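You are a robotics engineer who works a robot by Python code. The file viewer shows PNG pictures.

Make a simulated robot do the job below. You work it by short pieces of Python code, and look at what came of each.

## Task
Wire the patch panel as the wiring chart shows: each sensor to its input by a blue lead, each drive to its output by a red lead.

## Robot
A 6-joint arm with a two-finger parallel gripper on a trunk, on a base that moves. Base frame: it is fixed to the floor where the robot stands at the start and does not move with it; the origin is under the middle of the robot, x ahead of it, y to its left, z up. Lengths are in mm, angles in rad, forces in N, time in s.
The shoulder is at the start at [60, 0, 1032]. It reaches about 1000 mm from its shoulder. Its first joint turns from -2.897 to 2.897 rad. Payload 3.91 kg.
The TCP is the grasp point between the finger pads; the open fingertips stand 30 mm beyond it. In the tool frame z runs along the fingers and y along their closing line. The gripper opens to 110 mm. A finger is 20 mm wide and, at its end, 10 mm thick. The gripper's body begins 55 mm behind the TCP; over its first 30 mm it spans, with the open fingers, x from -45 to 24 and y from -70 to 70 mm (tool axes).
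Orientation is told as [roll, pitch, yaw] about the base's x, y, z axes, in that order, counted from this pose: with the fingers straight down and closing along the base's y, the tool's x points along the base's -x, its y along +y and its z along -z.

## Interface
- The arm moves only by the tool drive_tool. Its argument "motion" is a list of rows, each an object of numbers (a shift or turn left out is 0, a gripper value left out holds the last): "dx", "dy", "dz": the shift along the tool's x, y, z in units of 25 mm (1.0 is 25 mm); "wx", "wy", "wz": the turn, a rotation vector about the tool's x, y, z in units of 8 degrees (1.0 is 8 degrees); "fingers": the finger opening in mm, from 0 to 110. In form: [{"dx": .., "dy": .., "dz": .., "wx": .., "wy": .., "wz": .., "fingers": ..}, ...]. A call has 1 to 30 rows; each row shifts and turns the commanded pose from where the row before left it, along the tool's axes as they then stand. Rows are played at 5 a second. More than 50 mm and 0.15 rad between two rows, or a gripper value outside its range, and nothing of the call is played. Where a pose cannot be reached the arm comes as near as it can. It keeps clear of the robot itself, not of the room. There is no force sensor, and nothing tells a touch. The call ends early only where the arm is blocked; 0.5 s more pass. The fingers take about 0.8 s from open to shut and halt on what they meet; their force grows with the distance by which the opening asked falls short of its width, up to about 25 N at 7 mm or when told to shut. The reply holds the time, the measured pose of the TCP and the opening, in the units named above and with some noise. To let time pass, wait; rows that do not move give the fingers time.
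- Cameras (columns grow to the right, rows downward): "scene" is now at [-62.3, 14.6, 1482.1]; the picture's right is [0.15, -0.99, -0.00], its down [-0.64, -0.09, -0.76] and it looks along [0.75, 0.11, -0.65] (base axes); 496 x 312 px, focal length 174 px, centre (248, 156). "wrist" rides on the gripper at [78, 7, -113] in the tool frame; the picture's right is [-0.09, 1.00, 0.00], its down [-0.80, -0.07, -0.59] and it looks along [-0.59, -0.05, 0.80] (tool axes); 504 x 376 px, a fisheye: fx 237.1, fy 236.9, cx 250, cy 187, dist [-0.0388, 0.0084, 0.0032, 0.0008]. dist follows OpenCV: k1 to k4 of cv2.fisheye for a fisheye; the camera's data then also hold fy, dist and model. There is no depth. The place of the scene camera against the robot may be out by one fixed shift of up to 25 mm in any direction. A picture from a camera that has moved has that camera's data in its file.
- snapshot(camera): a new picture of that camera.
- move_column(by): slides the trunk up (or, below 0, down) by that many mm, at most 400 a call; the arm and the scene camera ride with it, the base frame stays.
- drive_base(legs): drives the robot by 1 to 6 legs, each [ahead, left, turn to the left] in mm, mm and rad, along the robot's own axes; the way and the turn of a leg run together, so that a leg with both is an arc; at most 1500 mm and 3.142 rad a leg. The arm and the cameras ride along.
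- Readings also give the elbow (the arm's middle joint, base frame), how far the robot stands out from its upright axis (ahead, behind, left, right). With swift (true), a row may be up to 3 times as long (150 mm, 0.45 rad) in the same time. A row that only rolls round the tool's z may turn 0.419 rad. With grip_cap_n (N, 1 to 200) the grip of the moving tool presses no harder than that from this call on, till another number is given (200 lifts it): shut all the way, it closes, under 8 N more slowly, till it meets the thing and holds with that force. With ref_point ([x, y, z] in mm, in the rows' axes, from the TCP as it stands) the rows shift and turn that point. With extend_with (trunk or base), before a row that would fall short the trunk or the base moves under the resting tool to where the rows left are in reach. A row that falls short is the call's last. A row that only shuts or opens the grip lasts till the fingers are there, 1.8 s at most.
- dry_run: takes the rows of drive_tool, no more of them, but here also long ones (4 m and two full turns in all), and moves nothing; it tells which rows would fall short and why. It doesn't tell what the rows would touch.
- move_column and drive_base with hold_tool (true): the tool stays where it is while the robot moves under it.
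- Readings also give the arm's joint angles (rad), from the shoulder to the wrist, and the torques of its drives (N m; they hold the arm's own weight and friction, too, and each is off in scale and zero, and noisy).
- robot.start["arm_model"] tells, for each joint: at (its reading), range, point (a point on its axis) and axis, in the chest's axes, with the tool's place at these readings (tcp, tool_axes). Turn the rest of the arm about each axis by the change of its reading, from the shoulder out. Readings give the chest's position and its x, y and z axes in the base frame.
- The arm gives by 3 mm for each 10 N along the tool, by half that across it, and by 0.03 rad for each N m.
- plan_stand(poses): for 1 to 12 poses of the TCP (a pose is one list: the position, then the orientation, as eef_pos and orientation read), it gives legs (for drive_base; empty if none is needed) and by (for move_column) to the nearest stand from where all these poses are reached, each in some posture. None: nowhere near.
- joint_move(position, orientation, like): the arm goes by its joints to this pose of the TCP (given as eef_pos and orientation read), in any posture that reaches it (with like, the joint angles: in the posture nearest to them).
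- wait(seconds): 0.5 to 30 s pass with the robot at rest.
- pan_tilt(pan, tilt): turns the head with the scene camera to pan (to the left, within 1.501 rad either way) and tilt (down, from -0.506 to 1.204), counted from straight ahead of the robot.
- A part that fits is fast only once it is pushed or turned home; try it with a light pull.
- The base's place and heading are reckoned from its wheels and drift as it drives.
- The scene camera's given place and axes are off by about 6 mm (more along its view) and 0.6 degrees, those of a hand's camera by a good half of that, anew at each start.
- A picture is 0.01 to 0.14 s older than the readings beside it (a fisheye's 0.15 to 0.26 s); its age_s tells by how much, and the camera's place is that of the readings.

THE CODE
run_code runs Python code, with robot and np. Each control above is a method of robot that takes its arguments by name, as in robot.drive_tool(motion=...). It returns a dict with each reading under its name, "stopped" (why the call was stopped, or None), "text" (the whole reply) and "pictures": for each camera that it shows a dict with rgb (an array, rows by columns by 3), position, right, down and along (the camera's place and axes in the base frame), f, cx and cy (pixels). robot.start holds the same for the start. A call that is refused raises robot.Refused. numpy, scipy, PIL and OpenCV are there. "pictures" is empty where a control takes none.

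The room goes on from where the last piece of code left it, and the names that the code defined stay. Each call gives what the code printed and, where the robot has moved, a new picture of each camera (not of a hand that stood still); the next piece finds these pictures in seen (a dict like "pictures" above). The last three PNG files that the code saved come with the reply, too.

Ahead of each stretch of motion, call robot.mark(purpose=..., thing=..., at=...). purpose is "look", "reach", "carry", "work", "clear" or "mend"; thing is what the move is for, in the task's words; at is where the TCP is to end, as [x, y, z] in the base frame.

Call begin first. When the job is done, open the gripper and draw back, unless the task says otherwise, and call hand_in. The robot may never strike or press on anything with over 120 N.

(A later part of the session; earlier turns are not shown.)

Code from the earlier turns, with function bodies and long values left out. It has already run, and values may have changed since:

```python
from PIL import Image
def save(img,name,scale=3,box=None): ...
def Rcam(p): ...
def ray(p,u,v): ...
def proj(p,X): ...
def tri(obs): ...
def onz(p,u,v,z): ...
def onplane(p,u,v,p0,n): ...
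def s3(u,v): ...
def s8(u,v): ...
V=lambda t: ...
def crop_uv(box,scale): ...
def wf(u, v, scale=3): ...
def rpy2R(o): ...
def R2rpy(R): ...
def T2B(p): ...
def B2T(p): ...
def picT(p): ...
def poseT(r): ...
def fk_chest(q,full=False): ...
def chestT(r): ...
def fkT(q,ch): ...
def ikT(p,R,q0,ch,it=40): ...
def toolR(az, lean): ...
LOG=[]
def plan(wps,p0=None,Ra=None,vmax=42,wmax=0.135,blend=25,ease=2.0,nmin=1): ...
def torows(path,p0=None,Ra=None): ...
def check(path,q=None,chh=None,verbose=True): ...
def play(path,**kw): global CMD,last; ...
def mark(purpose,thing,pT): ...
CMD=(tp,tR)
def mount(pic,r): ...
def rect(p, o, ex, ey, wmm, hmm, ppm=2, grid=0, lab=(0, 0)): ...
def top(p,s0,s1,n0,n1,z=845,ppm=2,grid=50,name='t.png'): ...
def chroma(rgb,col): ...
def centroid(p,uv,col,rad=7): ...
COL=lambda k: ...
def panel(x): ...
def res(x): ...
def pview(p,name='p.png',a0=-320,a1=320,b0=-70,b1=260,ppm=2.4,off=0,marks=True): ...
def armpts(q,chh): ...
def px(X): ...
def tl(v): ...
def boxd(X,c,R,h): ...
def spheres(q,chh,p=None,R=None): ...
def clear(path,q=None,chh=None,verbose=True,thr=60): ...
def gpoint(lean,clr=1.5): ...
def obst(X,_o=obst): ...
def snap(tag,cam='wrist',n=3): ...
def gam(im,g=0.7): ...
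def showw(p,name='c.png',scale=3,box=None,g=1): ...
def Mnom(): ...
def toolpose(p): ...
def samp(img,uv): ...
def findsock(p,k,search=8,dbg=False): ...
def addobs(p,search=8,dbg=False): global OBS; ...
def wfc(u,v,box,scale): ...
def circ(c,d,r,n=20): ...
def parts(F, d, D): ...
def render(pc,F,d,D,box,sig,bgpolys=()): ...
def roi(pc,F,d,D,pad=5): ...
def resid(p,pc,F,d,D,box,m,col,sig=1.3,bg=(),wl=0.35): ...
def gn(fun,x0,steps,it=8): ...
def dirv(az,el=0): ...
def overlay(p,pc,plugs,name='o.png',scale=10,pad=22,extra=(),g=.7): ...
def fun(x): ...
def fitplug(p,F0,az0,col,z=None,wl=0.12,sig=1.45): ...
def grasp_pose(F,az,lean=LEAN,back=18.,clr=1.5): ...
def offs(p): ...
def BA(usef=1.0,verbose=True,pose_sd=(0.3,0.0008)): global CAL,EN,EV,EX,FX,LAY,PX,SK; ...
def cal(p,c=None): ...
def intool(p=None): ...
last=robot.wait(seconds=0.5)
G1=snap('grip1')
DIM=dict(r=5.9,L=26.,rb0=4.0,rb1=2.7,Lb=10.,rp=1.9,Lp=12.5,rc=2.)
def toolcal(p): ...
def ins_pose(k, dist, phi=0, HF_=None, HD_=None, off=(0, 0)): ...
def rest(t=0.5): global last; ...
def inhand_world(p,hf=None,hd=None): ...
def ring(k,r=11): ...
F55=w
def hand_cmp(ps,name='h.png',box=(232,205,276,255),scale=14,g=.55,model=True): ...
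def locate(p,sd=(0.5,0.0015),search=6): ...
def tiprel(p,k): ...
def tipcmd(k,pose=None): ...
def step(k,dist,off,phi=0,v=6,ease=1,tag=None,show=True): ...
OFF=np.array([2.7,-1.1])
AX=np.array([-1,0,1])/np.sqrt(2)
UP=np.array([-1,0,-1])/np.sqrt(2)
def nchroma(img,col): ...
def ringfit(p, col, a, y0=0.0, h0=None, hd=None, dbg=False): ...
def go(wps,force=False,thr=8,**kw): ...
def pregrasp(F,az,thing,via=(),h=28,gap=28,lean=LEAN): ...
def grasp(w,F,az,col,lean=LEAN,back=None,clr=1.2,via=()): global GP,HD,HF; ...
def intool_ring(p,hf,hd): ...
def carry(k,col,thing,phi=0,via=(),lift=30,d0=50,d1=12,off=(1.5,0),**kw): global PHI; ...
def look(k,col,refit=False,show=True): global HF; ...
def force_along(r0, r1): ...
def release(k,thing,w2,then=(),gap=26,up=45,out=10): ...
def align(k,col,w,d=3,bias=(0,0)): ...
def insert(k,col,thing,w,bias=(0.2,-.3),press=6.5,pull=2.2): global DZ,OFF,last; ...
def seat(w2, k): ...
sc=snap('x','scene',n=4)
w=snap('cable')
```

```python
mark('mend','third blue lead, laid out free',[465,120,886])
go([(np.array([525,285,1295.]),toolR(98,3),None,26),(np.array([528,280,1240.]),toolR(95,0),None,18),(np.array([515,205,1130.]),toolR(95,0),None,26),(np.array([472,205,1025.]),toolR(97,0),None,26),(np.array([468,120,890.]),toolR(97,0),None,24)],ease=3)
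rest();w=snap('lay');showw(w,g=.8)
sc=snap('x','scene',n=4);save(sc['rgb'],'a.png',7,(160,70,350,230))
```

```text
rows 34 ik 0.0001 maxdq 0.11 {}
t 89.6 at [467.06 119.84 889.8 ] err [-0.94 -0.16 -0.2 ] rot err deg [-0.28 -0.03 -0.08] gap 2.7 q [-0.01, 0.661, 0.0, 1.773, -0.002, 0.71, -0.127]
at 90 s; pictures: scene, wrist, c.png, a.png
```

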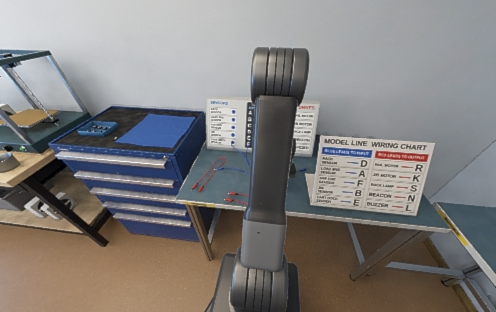

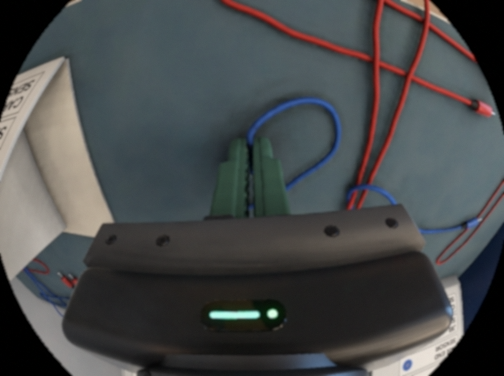

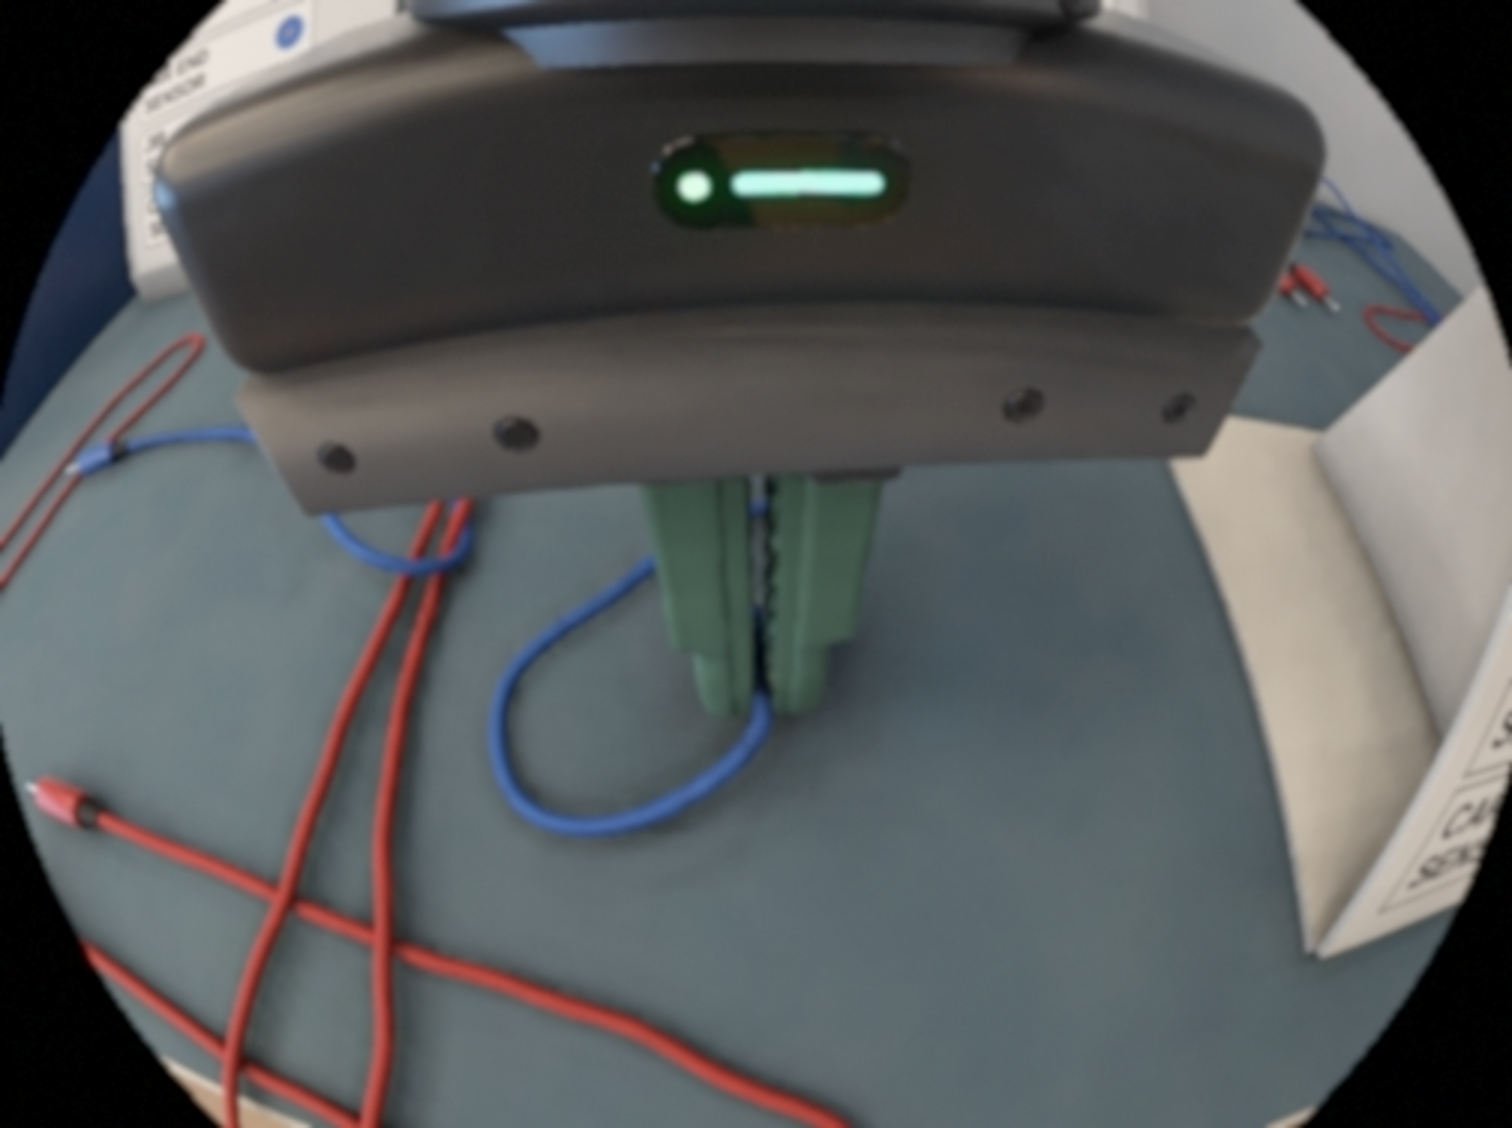

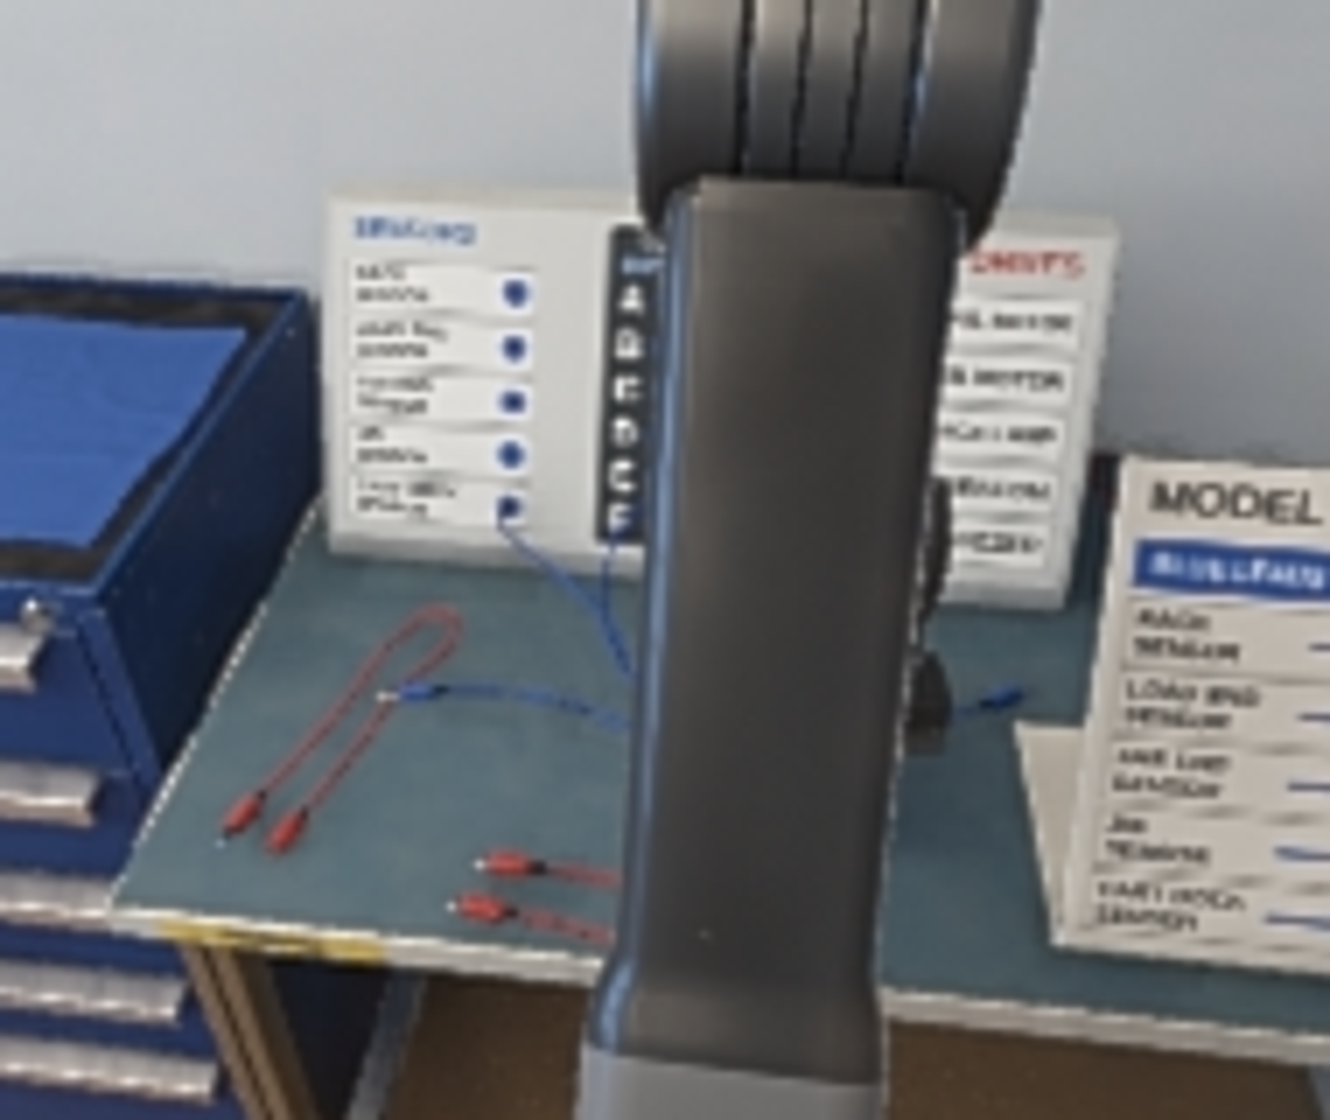

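```python
mark('reach','third blue lead, first plug',[455,215,960])
p0,R0_=CMD
path=[(p0,R0_,26)]+plan([(p0+[0,0,35],R0_,None,25),(np.array([455,200,975.]),toolR(103,28),None)])
clear(path);play(path);rest()
w=snap('view');w['psd']=(0.6,0.0012);locate(w);showw(w,g=.8);top(w,280,700,100,400,z=855,ppm=3.4);
```

```text
rows 9 ik err 0.0001 max dq [0.01 0.04 0.   0.01 0.08 0.08 0.09] 
 qmin [-0.01  0.51  0.    1.72  0.    0.45 -0.5 ] 
 qmax [ 0.02  0.66  0.    1.78  0.29  0.76 -0.14] 
 qend [ 0.02  0.51  0.    1.72  0.29  0.45 -0.5 ]
 clear {}
t 93.0 at [454.71 199.89 974.7 ] err [-0.29 -0.11 -0.3 ] rot err deg [-0.14 -0.08  0.14] gap 25.9 q [0.019, 0.508, 0.0, 1.723, 0.284, 0.454, -0.497]
at 93 s; pictures: scene, wrist, c.png, t.png
```

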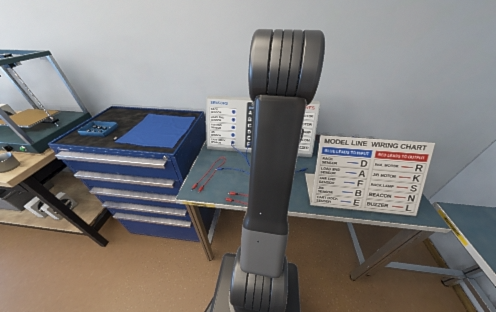

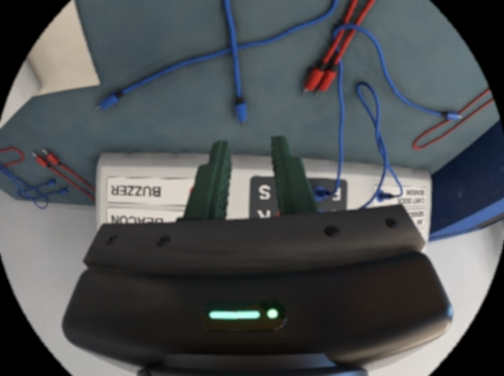

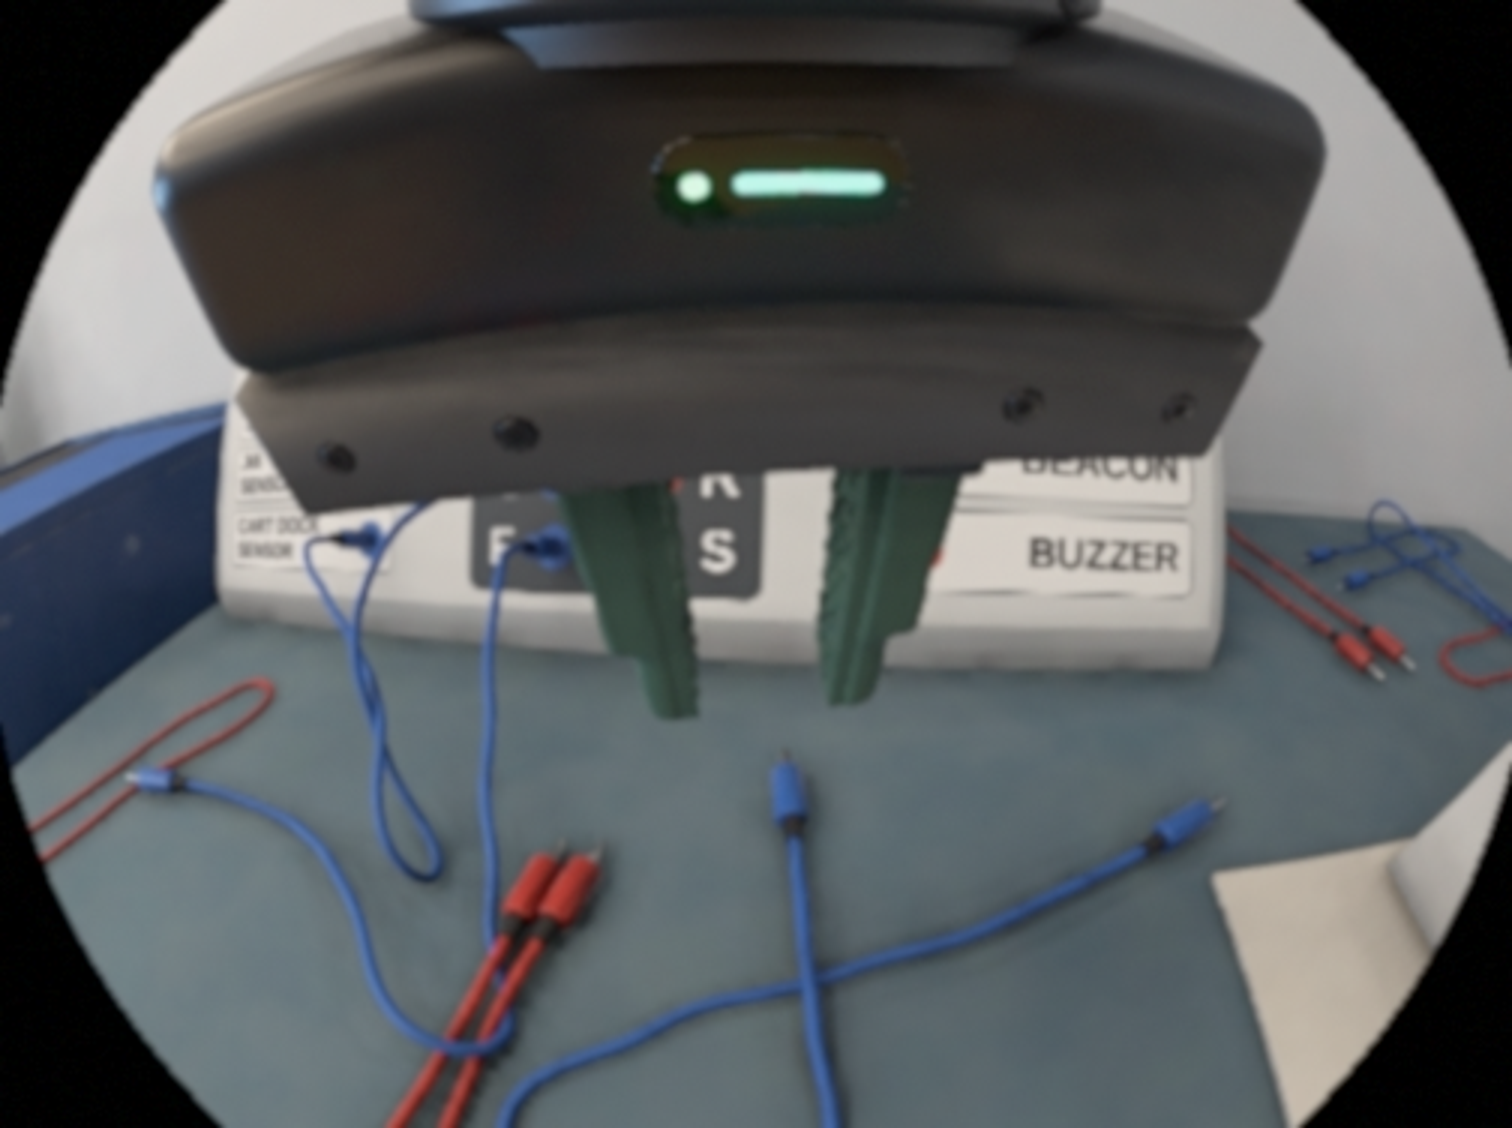

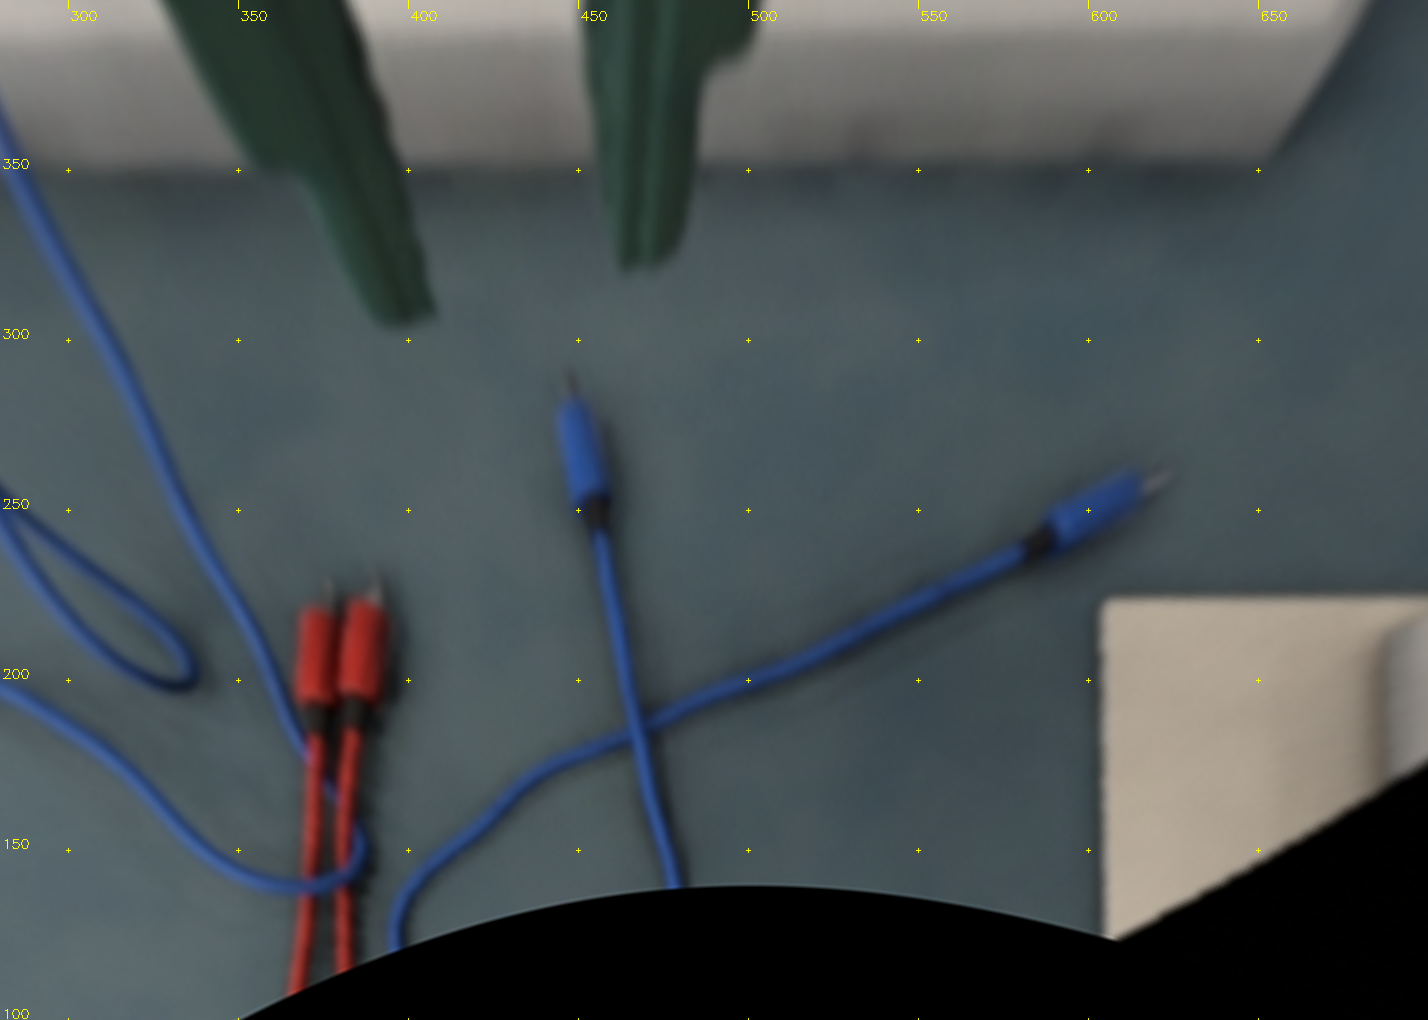

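```python
F,az,e=fitplug(w,[448,278],100,'b');print(F,az,e)
w=pregrasp(F,az,'third blue lead, first plug',gap=26)
F,az,e=fitplug(w,F,az,'b');print(F,az,e)
overlay(w,cal(w),[(F,dirv(az))],'o2.png',8,25);
```

```text
[447.66 282.67 856.  ] 102.31652849432727 5.102467652251169
rows 5 ik 0.0 maxdq 0.42 {}
t 94.9 at [453.37 248.   907.8 ] err [-1.47 -1.8   0.32] rot err deg [-0.43 -0.01  0.07] gap 25.9 q [0.169, 0.71, 0.0, 1.651, 1.426, 0.286, -1.712]
[446.74 282.61 856.  ] 101.89276217734269 6.125081959184836
at 95 s; pictures: scene, wrist, o2.png
```

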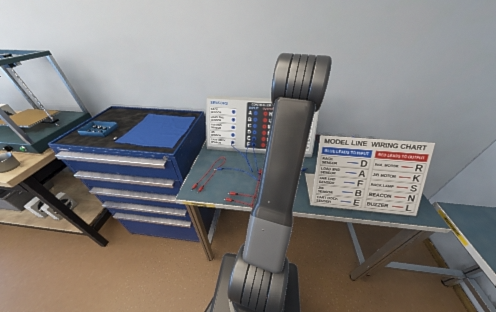

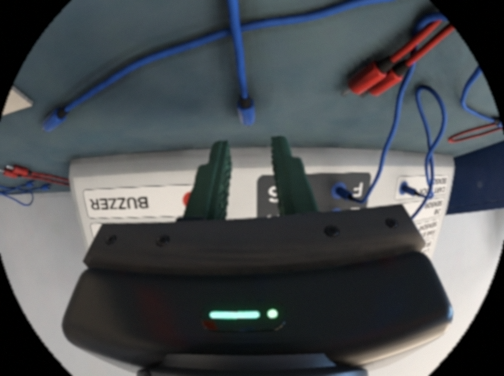

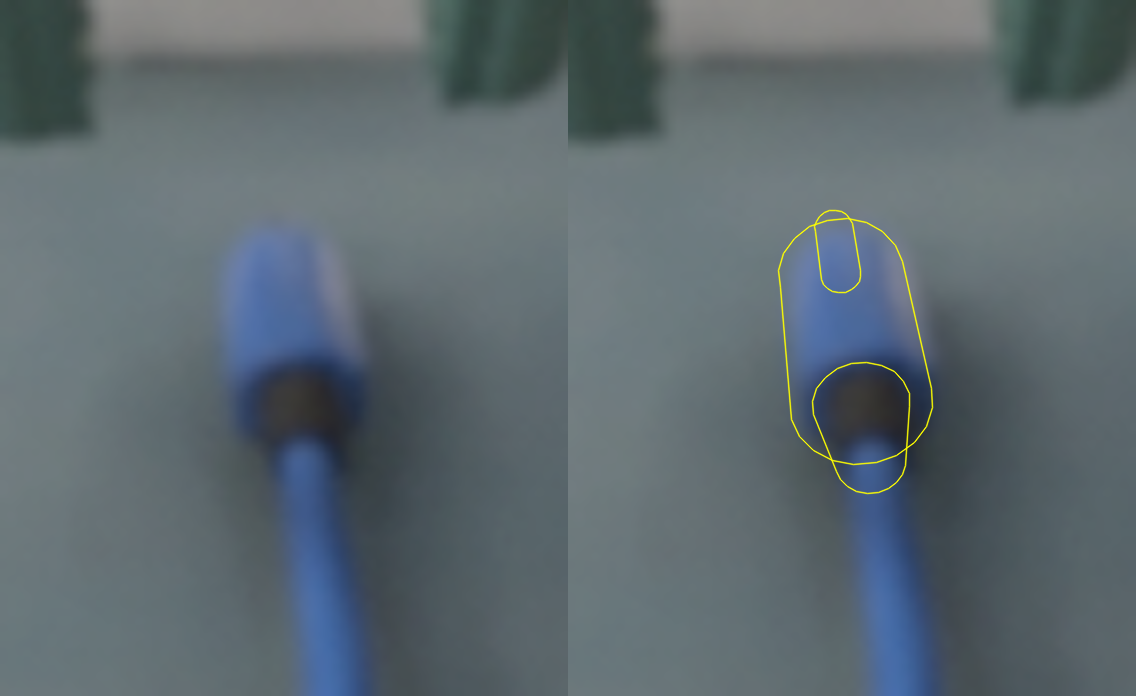

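```python
def insert(k,col,thing,w,bias=(0.2,-.2),press=6.0,pull=2.6):
    global OFF,DZ,last
    r0=last;OFF=-w['err'][:2]+np.array(bias);DZ=-w['err'][2]
    mark('work','press home: '+thing,ins_pose(k,-12.5,PHI)[0])
    P_=lambda d:ins_pose(k,d+DZ,PHI,off=OFF)
    d0=w['vis'][2]
    path=[P_(d)+(None,) for d in ([max(d0-1.5,1.5),1.] if d0>3.5 else [1.2] if d0>1.7 else [])+[-2,-5,-8]]
    if not play(path): return None
    f=force_along(r0,last);m=tipcmd(k,poseT(last));print(' half way: force',round(f,1),'meas',m)
    if f>12 or m[2]>-3.0: print('NOT IN');return None
    play(plan([P_(-13.5-press)],vmax=4,ease=1));f=force_along(r0,last);m=tipcmd(k,poseT(last));print(' pressed: force',round(f,1),'meas',m)
    tgt=-13.5-press
    if f<11.5:
        tgt-=3;play([P_(tgt)+(None,)]);f=force_along(r0,last);m=tipcmd(k,poseT(last));print(' pressed more: force',round(f,1),'meas',m)
    home=0.5*(m[2]-0.4)+0.5*(tgt+0.42*f)
    mark('work','light pull: '+thing,ins_pose(k,-12.5,PHI)[0])
    play(plan([P_(home+pull)],vmax=6,ease=1));rest()
    f=force_along(r0,last);w2=look(k,col);print(' pulled: force',round(f,1),'depth',round(w2['vis'][2],1),'seat',round(seat(w2,k),1))
    w2['force']=f;return w2
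def plug_in(k,col,thing,w):
    if np.abs(w['vis'][:2]-[.2,-.2]).max()>1.6 or w['vis'][2]>9:
        w=align(k,col,w,d=2.5,bias=(.2,-.2))
    if np.abs(w['vis'][:2]-[.2,-.2]).max()>1.6: print('off centre');return w
    return insert(k,col,thing,w)
g=grasp(w,F,az,'b');hand_cmp([G1,g],scale=8)
assert 9<last['finger_gap']<11.5
w=carry('D','b','blue lead to input D',lift=40,via=[(np.array([390,290,1010.]),toolR(95,28))],d1=6,off=(1,-.5))
```

```text
t 97.7 at [454.08 248.98 881.5 ] err [-0.57 -1.62  1.31] rot err deg [-0.06  0.19 -0.01] gap 10.1 q [0.199, 0.773, 0.0, 1.651, 1.632, 0.3, -1.944]
gap 10.1 tool-target [ 0.09 -1.21  2.77] a 33.9 from table [-6.11 -0.29 43.2 ] ring [  0.53 -28.36] 10.6 HF [-3.89 -0.3  44.  ]
rows 12 ik 0.0002 maxdq 0.76 {'table': (36, 'cam', 0)}
t 101.7 at [ 323.15  372.76 1014.8 ] err [ 1.07 -1.42 -0.14] rot err deg [ 0.07 -0.03 -0.06] gap 10.0 q [-0.253, 0.801, 0.0, 1.101, -0.105, 0.899, 0.283]
ring [  0.77 -27.81] 17.3 was [-3.89 -0.3  44.  ]
D ['S', 'R', 'N', 'M', 'd5', 's4', 'd4', 's3', 'd3', 'd2'] vis [1.49 0.39 7.65] [0.02 0.08] cmd [1.   0.26 6.  ] tq [0.28, -24.56, 0.19, -8.8, -1.07, -0.4, 0.03]
at 102 s; pictures: scene, wrist, h.png, o2.png
```

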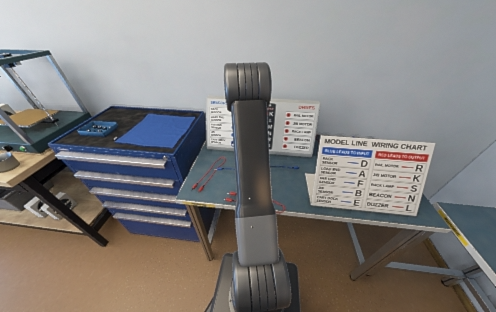

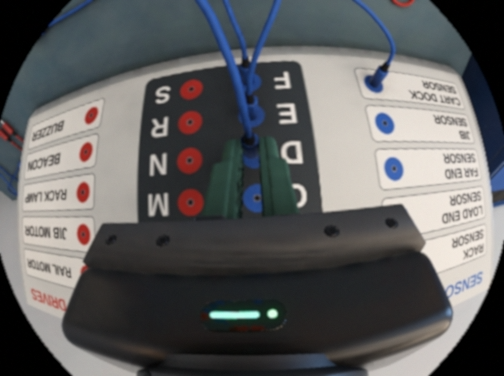

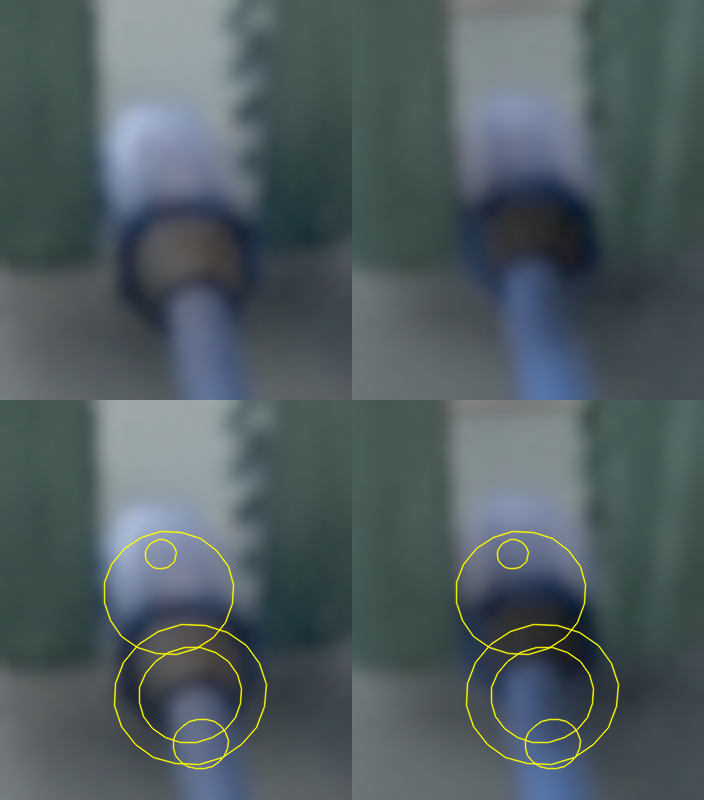

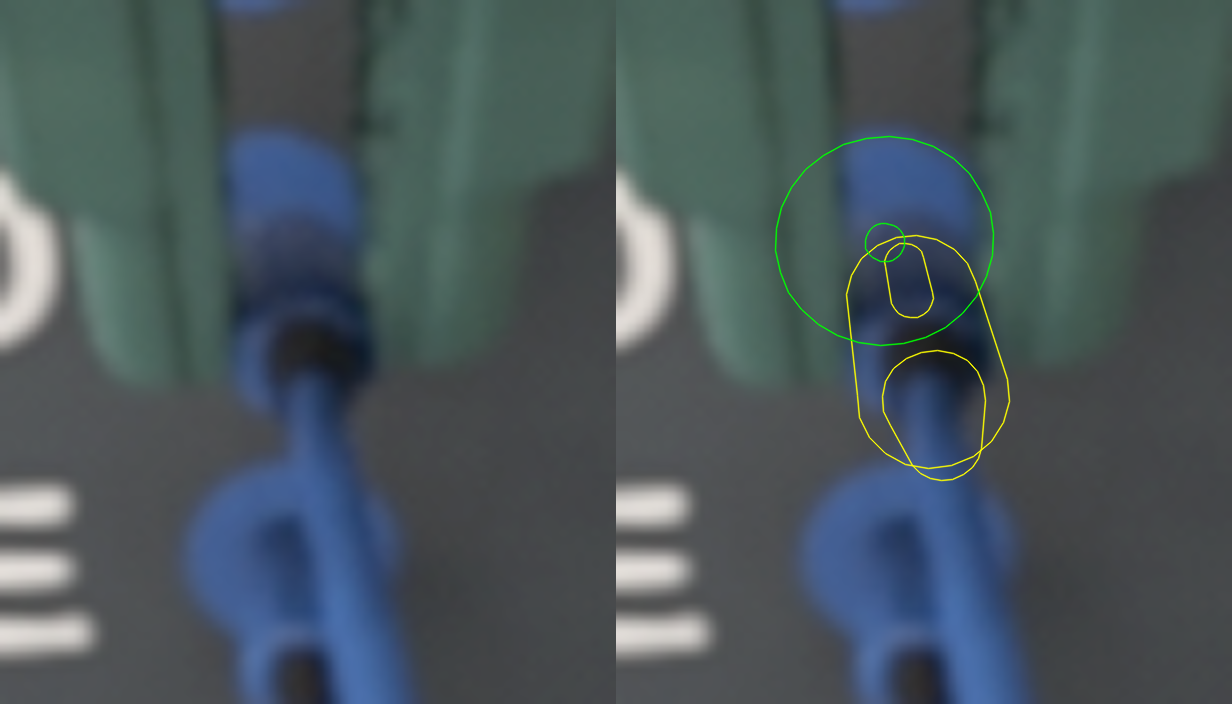

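```python
def ringfit(p,col,a,y0=0.,h0=None,hd=None,dbg=False):
    it=intool();hd=AX if hd is None else hd;up=np.cross([0,1.,0],hd);up=up if up@UP>0 else -up
    Fx=lambda x:a*hd+x[1]*up+np.array([0,x[0],0])
    nc=nchroma(p['frgb'],col);D=dict(DIM,r=8,rb0=3.7)
    def setup(x):
        c=proj(it,Fx(x)-DIM['L']*hd);box=(int(c[0])-16,int(c[1])-16,int(c[0])+17,int(c[1])+17)
        yy,xx=np.mgrid[box[1]:box[3],box[0]:box[2]];m=np.hypot(xx-c[0],yy-c[1])<7.6
        return box,m,nc[box[1]:box[3],box[0]:box[2]][m]
    def fit(x,box,m,Y):
        L=render(it,Fx(x),hd,D,box,1.4);A=np.c_[np.ones(m.sum()),L[2][m],L[3][m]];co=np.linalg.lstsq(A,Y,rcond=None)[0];return A@co-Y,co
    hc=(np.array([10,0,30.])@up)+4.8;best=None
    for h in np.arange(hc-4.5,hc+4.6,.5):
        x=np.array([-.2,h]);s_=setup(x);r_,co=fit(x,*s_);sc_=co[1]/(r_.std()+4)
        if best is None or sc_<best[0]: best=(sc_,x)
    x=best[1]
    for rep in range(2):
        s_=setup(x);x,e=gn(lambda x:fit(x,*s_)[0],x,np.array([.25,.25]),5)
    return Fx(x),x,e
print(ringfit(g,'b',33.9)[1:],ringfit(F55,'b',29.3)[1:])
w=look('D','b',refit=True);hand_cmp([g,w],scale=8)
```

```text
(array([  0.25, -23.62]), np.float64(11.480787452736301)) (array([ -0.65, -24.85]), np.float64(14.52201019146522))
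ring [ -0.   -23.82] 10.4 was [-4.42 -0.3  43.47]
D ['S', 'R', 'N', 'M', 'd5', 's4', 'd4', 's3', 'd3', 'd2'] vis [1.47 4.35 7.63] [0.02 0.08] cmd [1.   4.24 6.  ] tq [0.28, -24.56, 0.19, -8.8, -1.07, -0.4, 0.03]
at 102 s; pictures: o2.png, h.png
```

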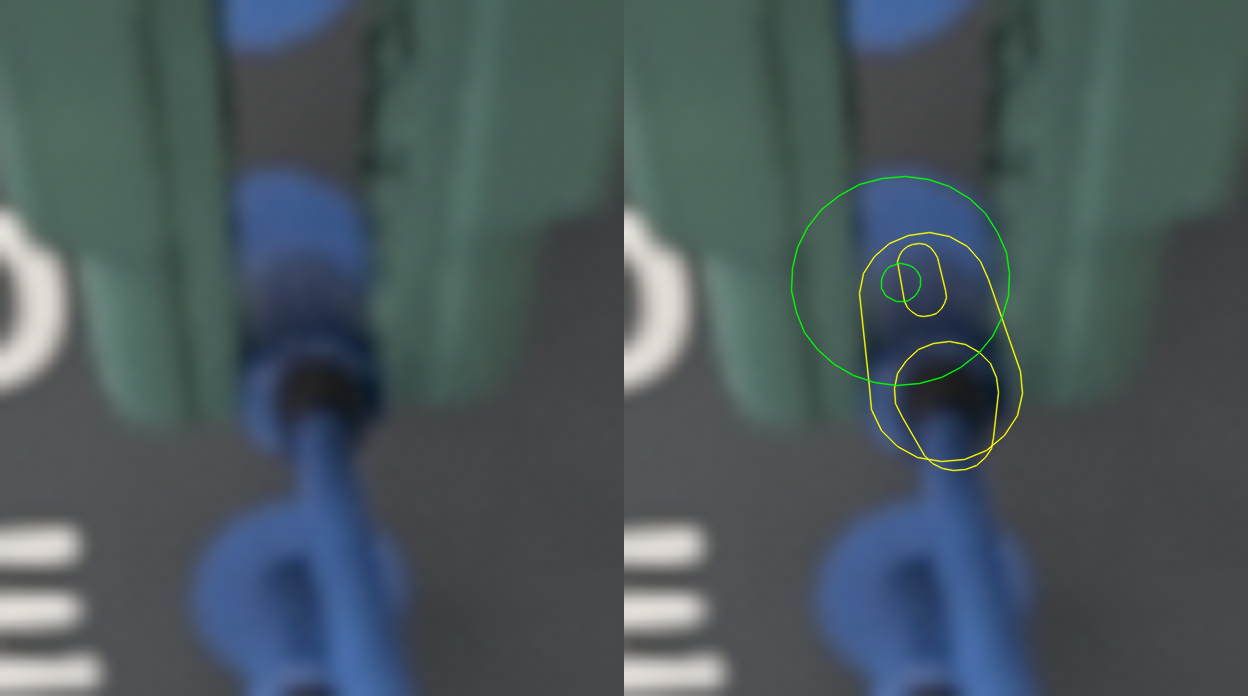

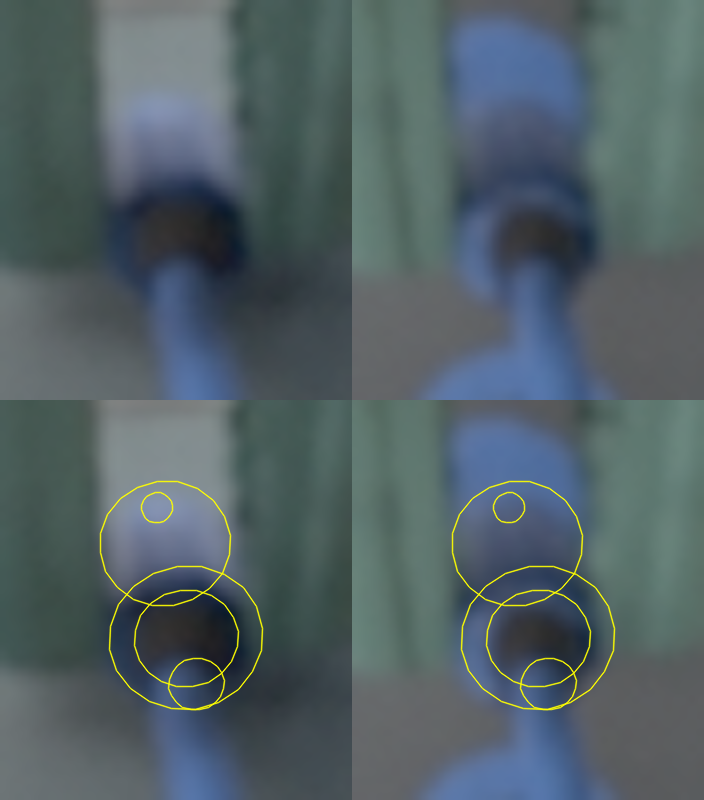

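```python
def plug_in(k,col,thing,w,bias=(.2,0.)):
    if np.abs(w['vis'][:2]-bias).max()>1.6 or w['vis'][2]>9:
        w=align(k,col,w,d=2.5,bias=bias)
    if np.abs(w['vis'][:2]-bias).max()>1.6: print('off centre');return w
    return insert(k,col,thing,w,bias=bias)
w2=plug_in('D','b','blue lead in input D',w,bias=(.2,.7))
```

```text
t 103.0 at [ 320.81  375.46 1009.8 ] err [ 0.   -1.83  0.34] rot err deg [ 0.07 -0.03 -0.06] gap 10.0 q [-0.253, 0.815, 0.0, 1.091, -0.105, 0.895, 0.284]
D ['S', 'R', 'N', 'M', 'd5', 's4', 'd4', 's3', 'd3', 'd2'] vis [0.04 1.15 1.9 ] [0.03 0.17] cmd [-0.27  0.59  0.87] tq [0.3, -24.33, 0.43, -9.06, -1.07, -0.28, -0.05]
t 104.8 at [ 320.55  381.99 1008.2 ] err [-0.42 -4.08  3.34] rot err deg [-0.16 -0.03 -0.  ] gap 10.0 q [-0.251, 0.836, 0.0, 1.063, -0.105, 0.908, 0.283]
 half way: force 6.2 meas [-0.5   1.31 -3.85]
t 105.9 at [ 320.68  388.04 1004.8 ] err [-0.3  -8.45  4.8 ] rot err deg [-0.85 -0.25  0.04] gap 10.0 q [-0.248, 0.86, 0.0, 1.023, -0.098, 0.937, 0.272]
 pressed: force 20.0 meas [ -0.25   0.23 -10.48]
t 106.7 at [ 320.85  387.33 1004.9 ] err [-0.12  0.91  0.2 ] rot err deg [ 0.13 -0.14  0.02] gap 10.0 q [-0.25, 0.843, 0.0, 1.056, -0.105, 0.902, 0.281]
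D ['S', 'R', 'N', 'M', 'd5', 's4', 'd4', 's3', 'd3', 'd2'] vis [  0.14   0.85 -10.58] [0.15 0.24] cmd [-0.11  0.14 -9.41] tq [-0.36, -28.4, 0.36, -8.31, -0.98, 0.44, -0.04]
 pulled: force -4.7 depth -10.6 seat -15.1
at 107 s; pictures: scene, wrist, o2.png
```

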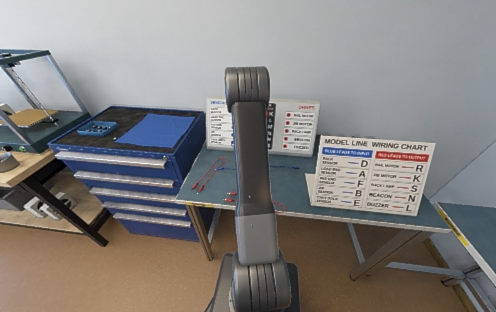

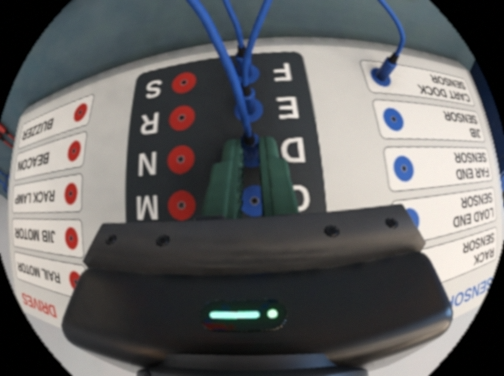

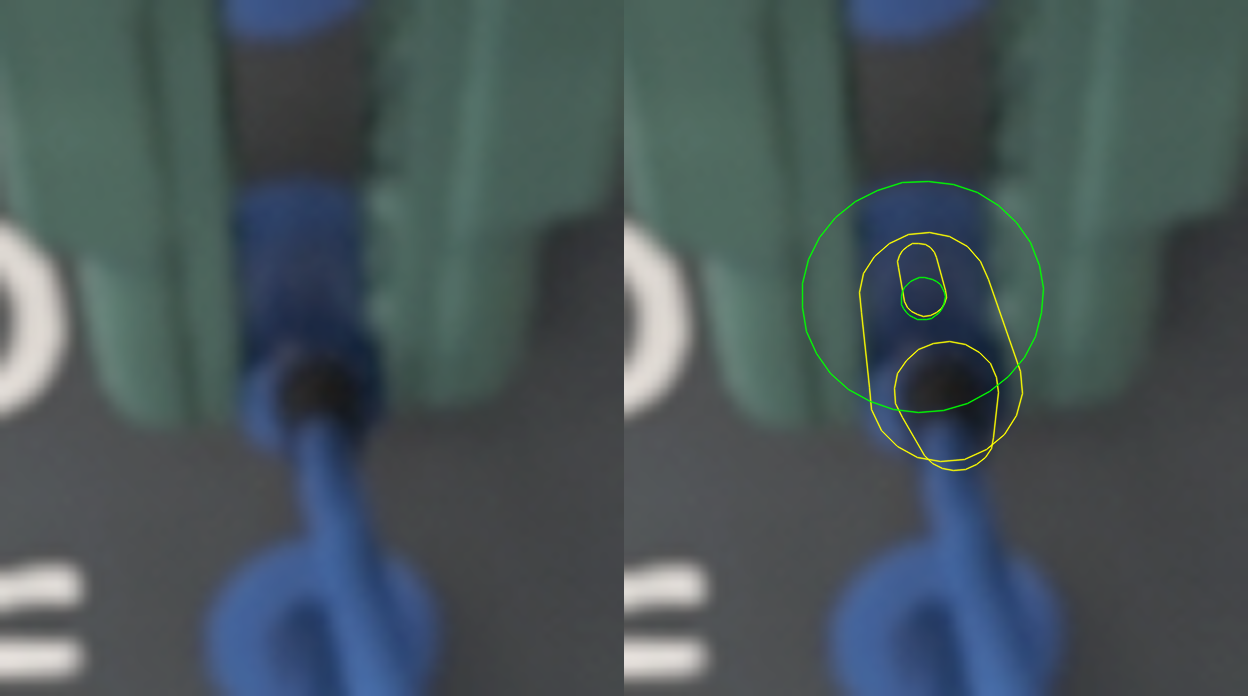

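```python
vs=[p for p in LOG if p['cam']=='wrist' and p['tag'] in('view','cable','lay')]
for i,p in enumerate(vs): print(i,p['tag'],p['position'])
ims=[top(cal(vs[i]),640,1130,220,640,z=855,ppm=1.6,name=None) for i in(2,len(vs)-1,3,len(vs)-3)]
Image.fromarray(gam(np.concatenate([np.concatenate(ims[:2],1),np.concatenate(ims[2:],1)],0),.7)).save('t.png')
```

```text
0 view [ 294.09   84.6  1083.8 ]
1 view [ 294.09   84.6  1083.8 ]
2 view [ 415.08   44.31 1121.4 ]
3 cable [ 462.35   53.22 1019.4 ]
4 cable [ 448.9   -61.38 1123.6 ]
5 cable [ 376.69    1.57 1313.5 ]
6 cable [ 376.69    1.57 1313.5 ]
7 cable [ 376.05   36.28 1414.6 ]
8 lay [ 470.92   42.79 1003.2 ]
9 view [ 477.24   79.04 1038.4 ]
at 107 s; pictures: t.png
```

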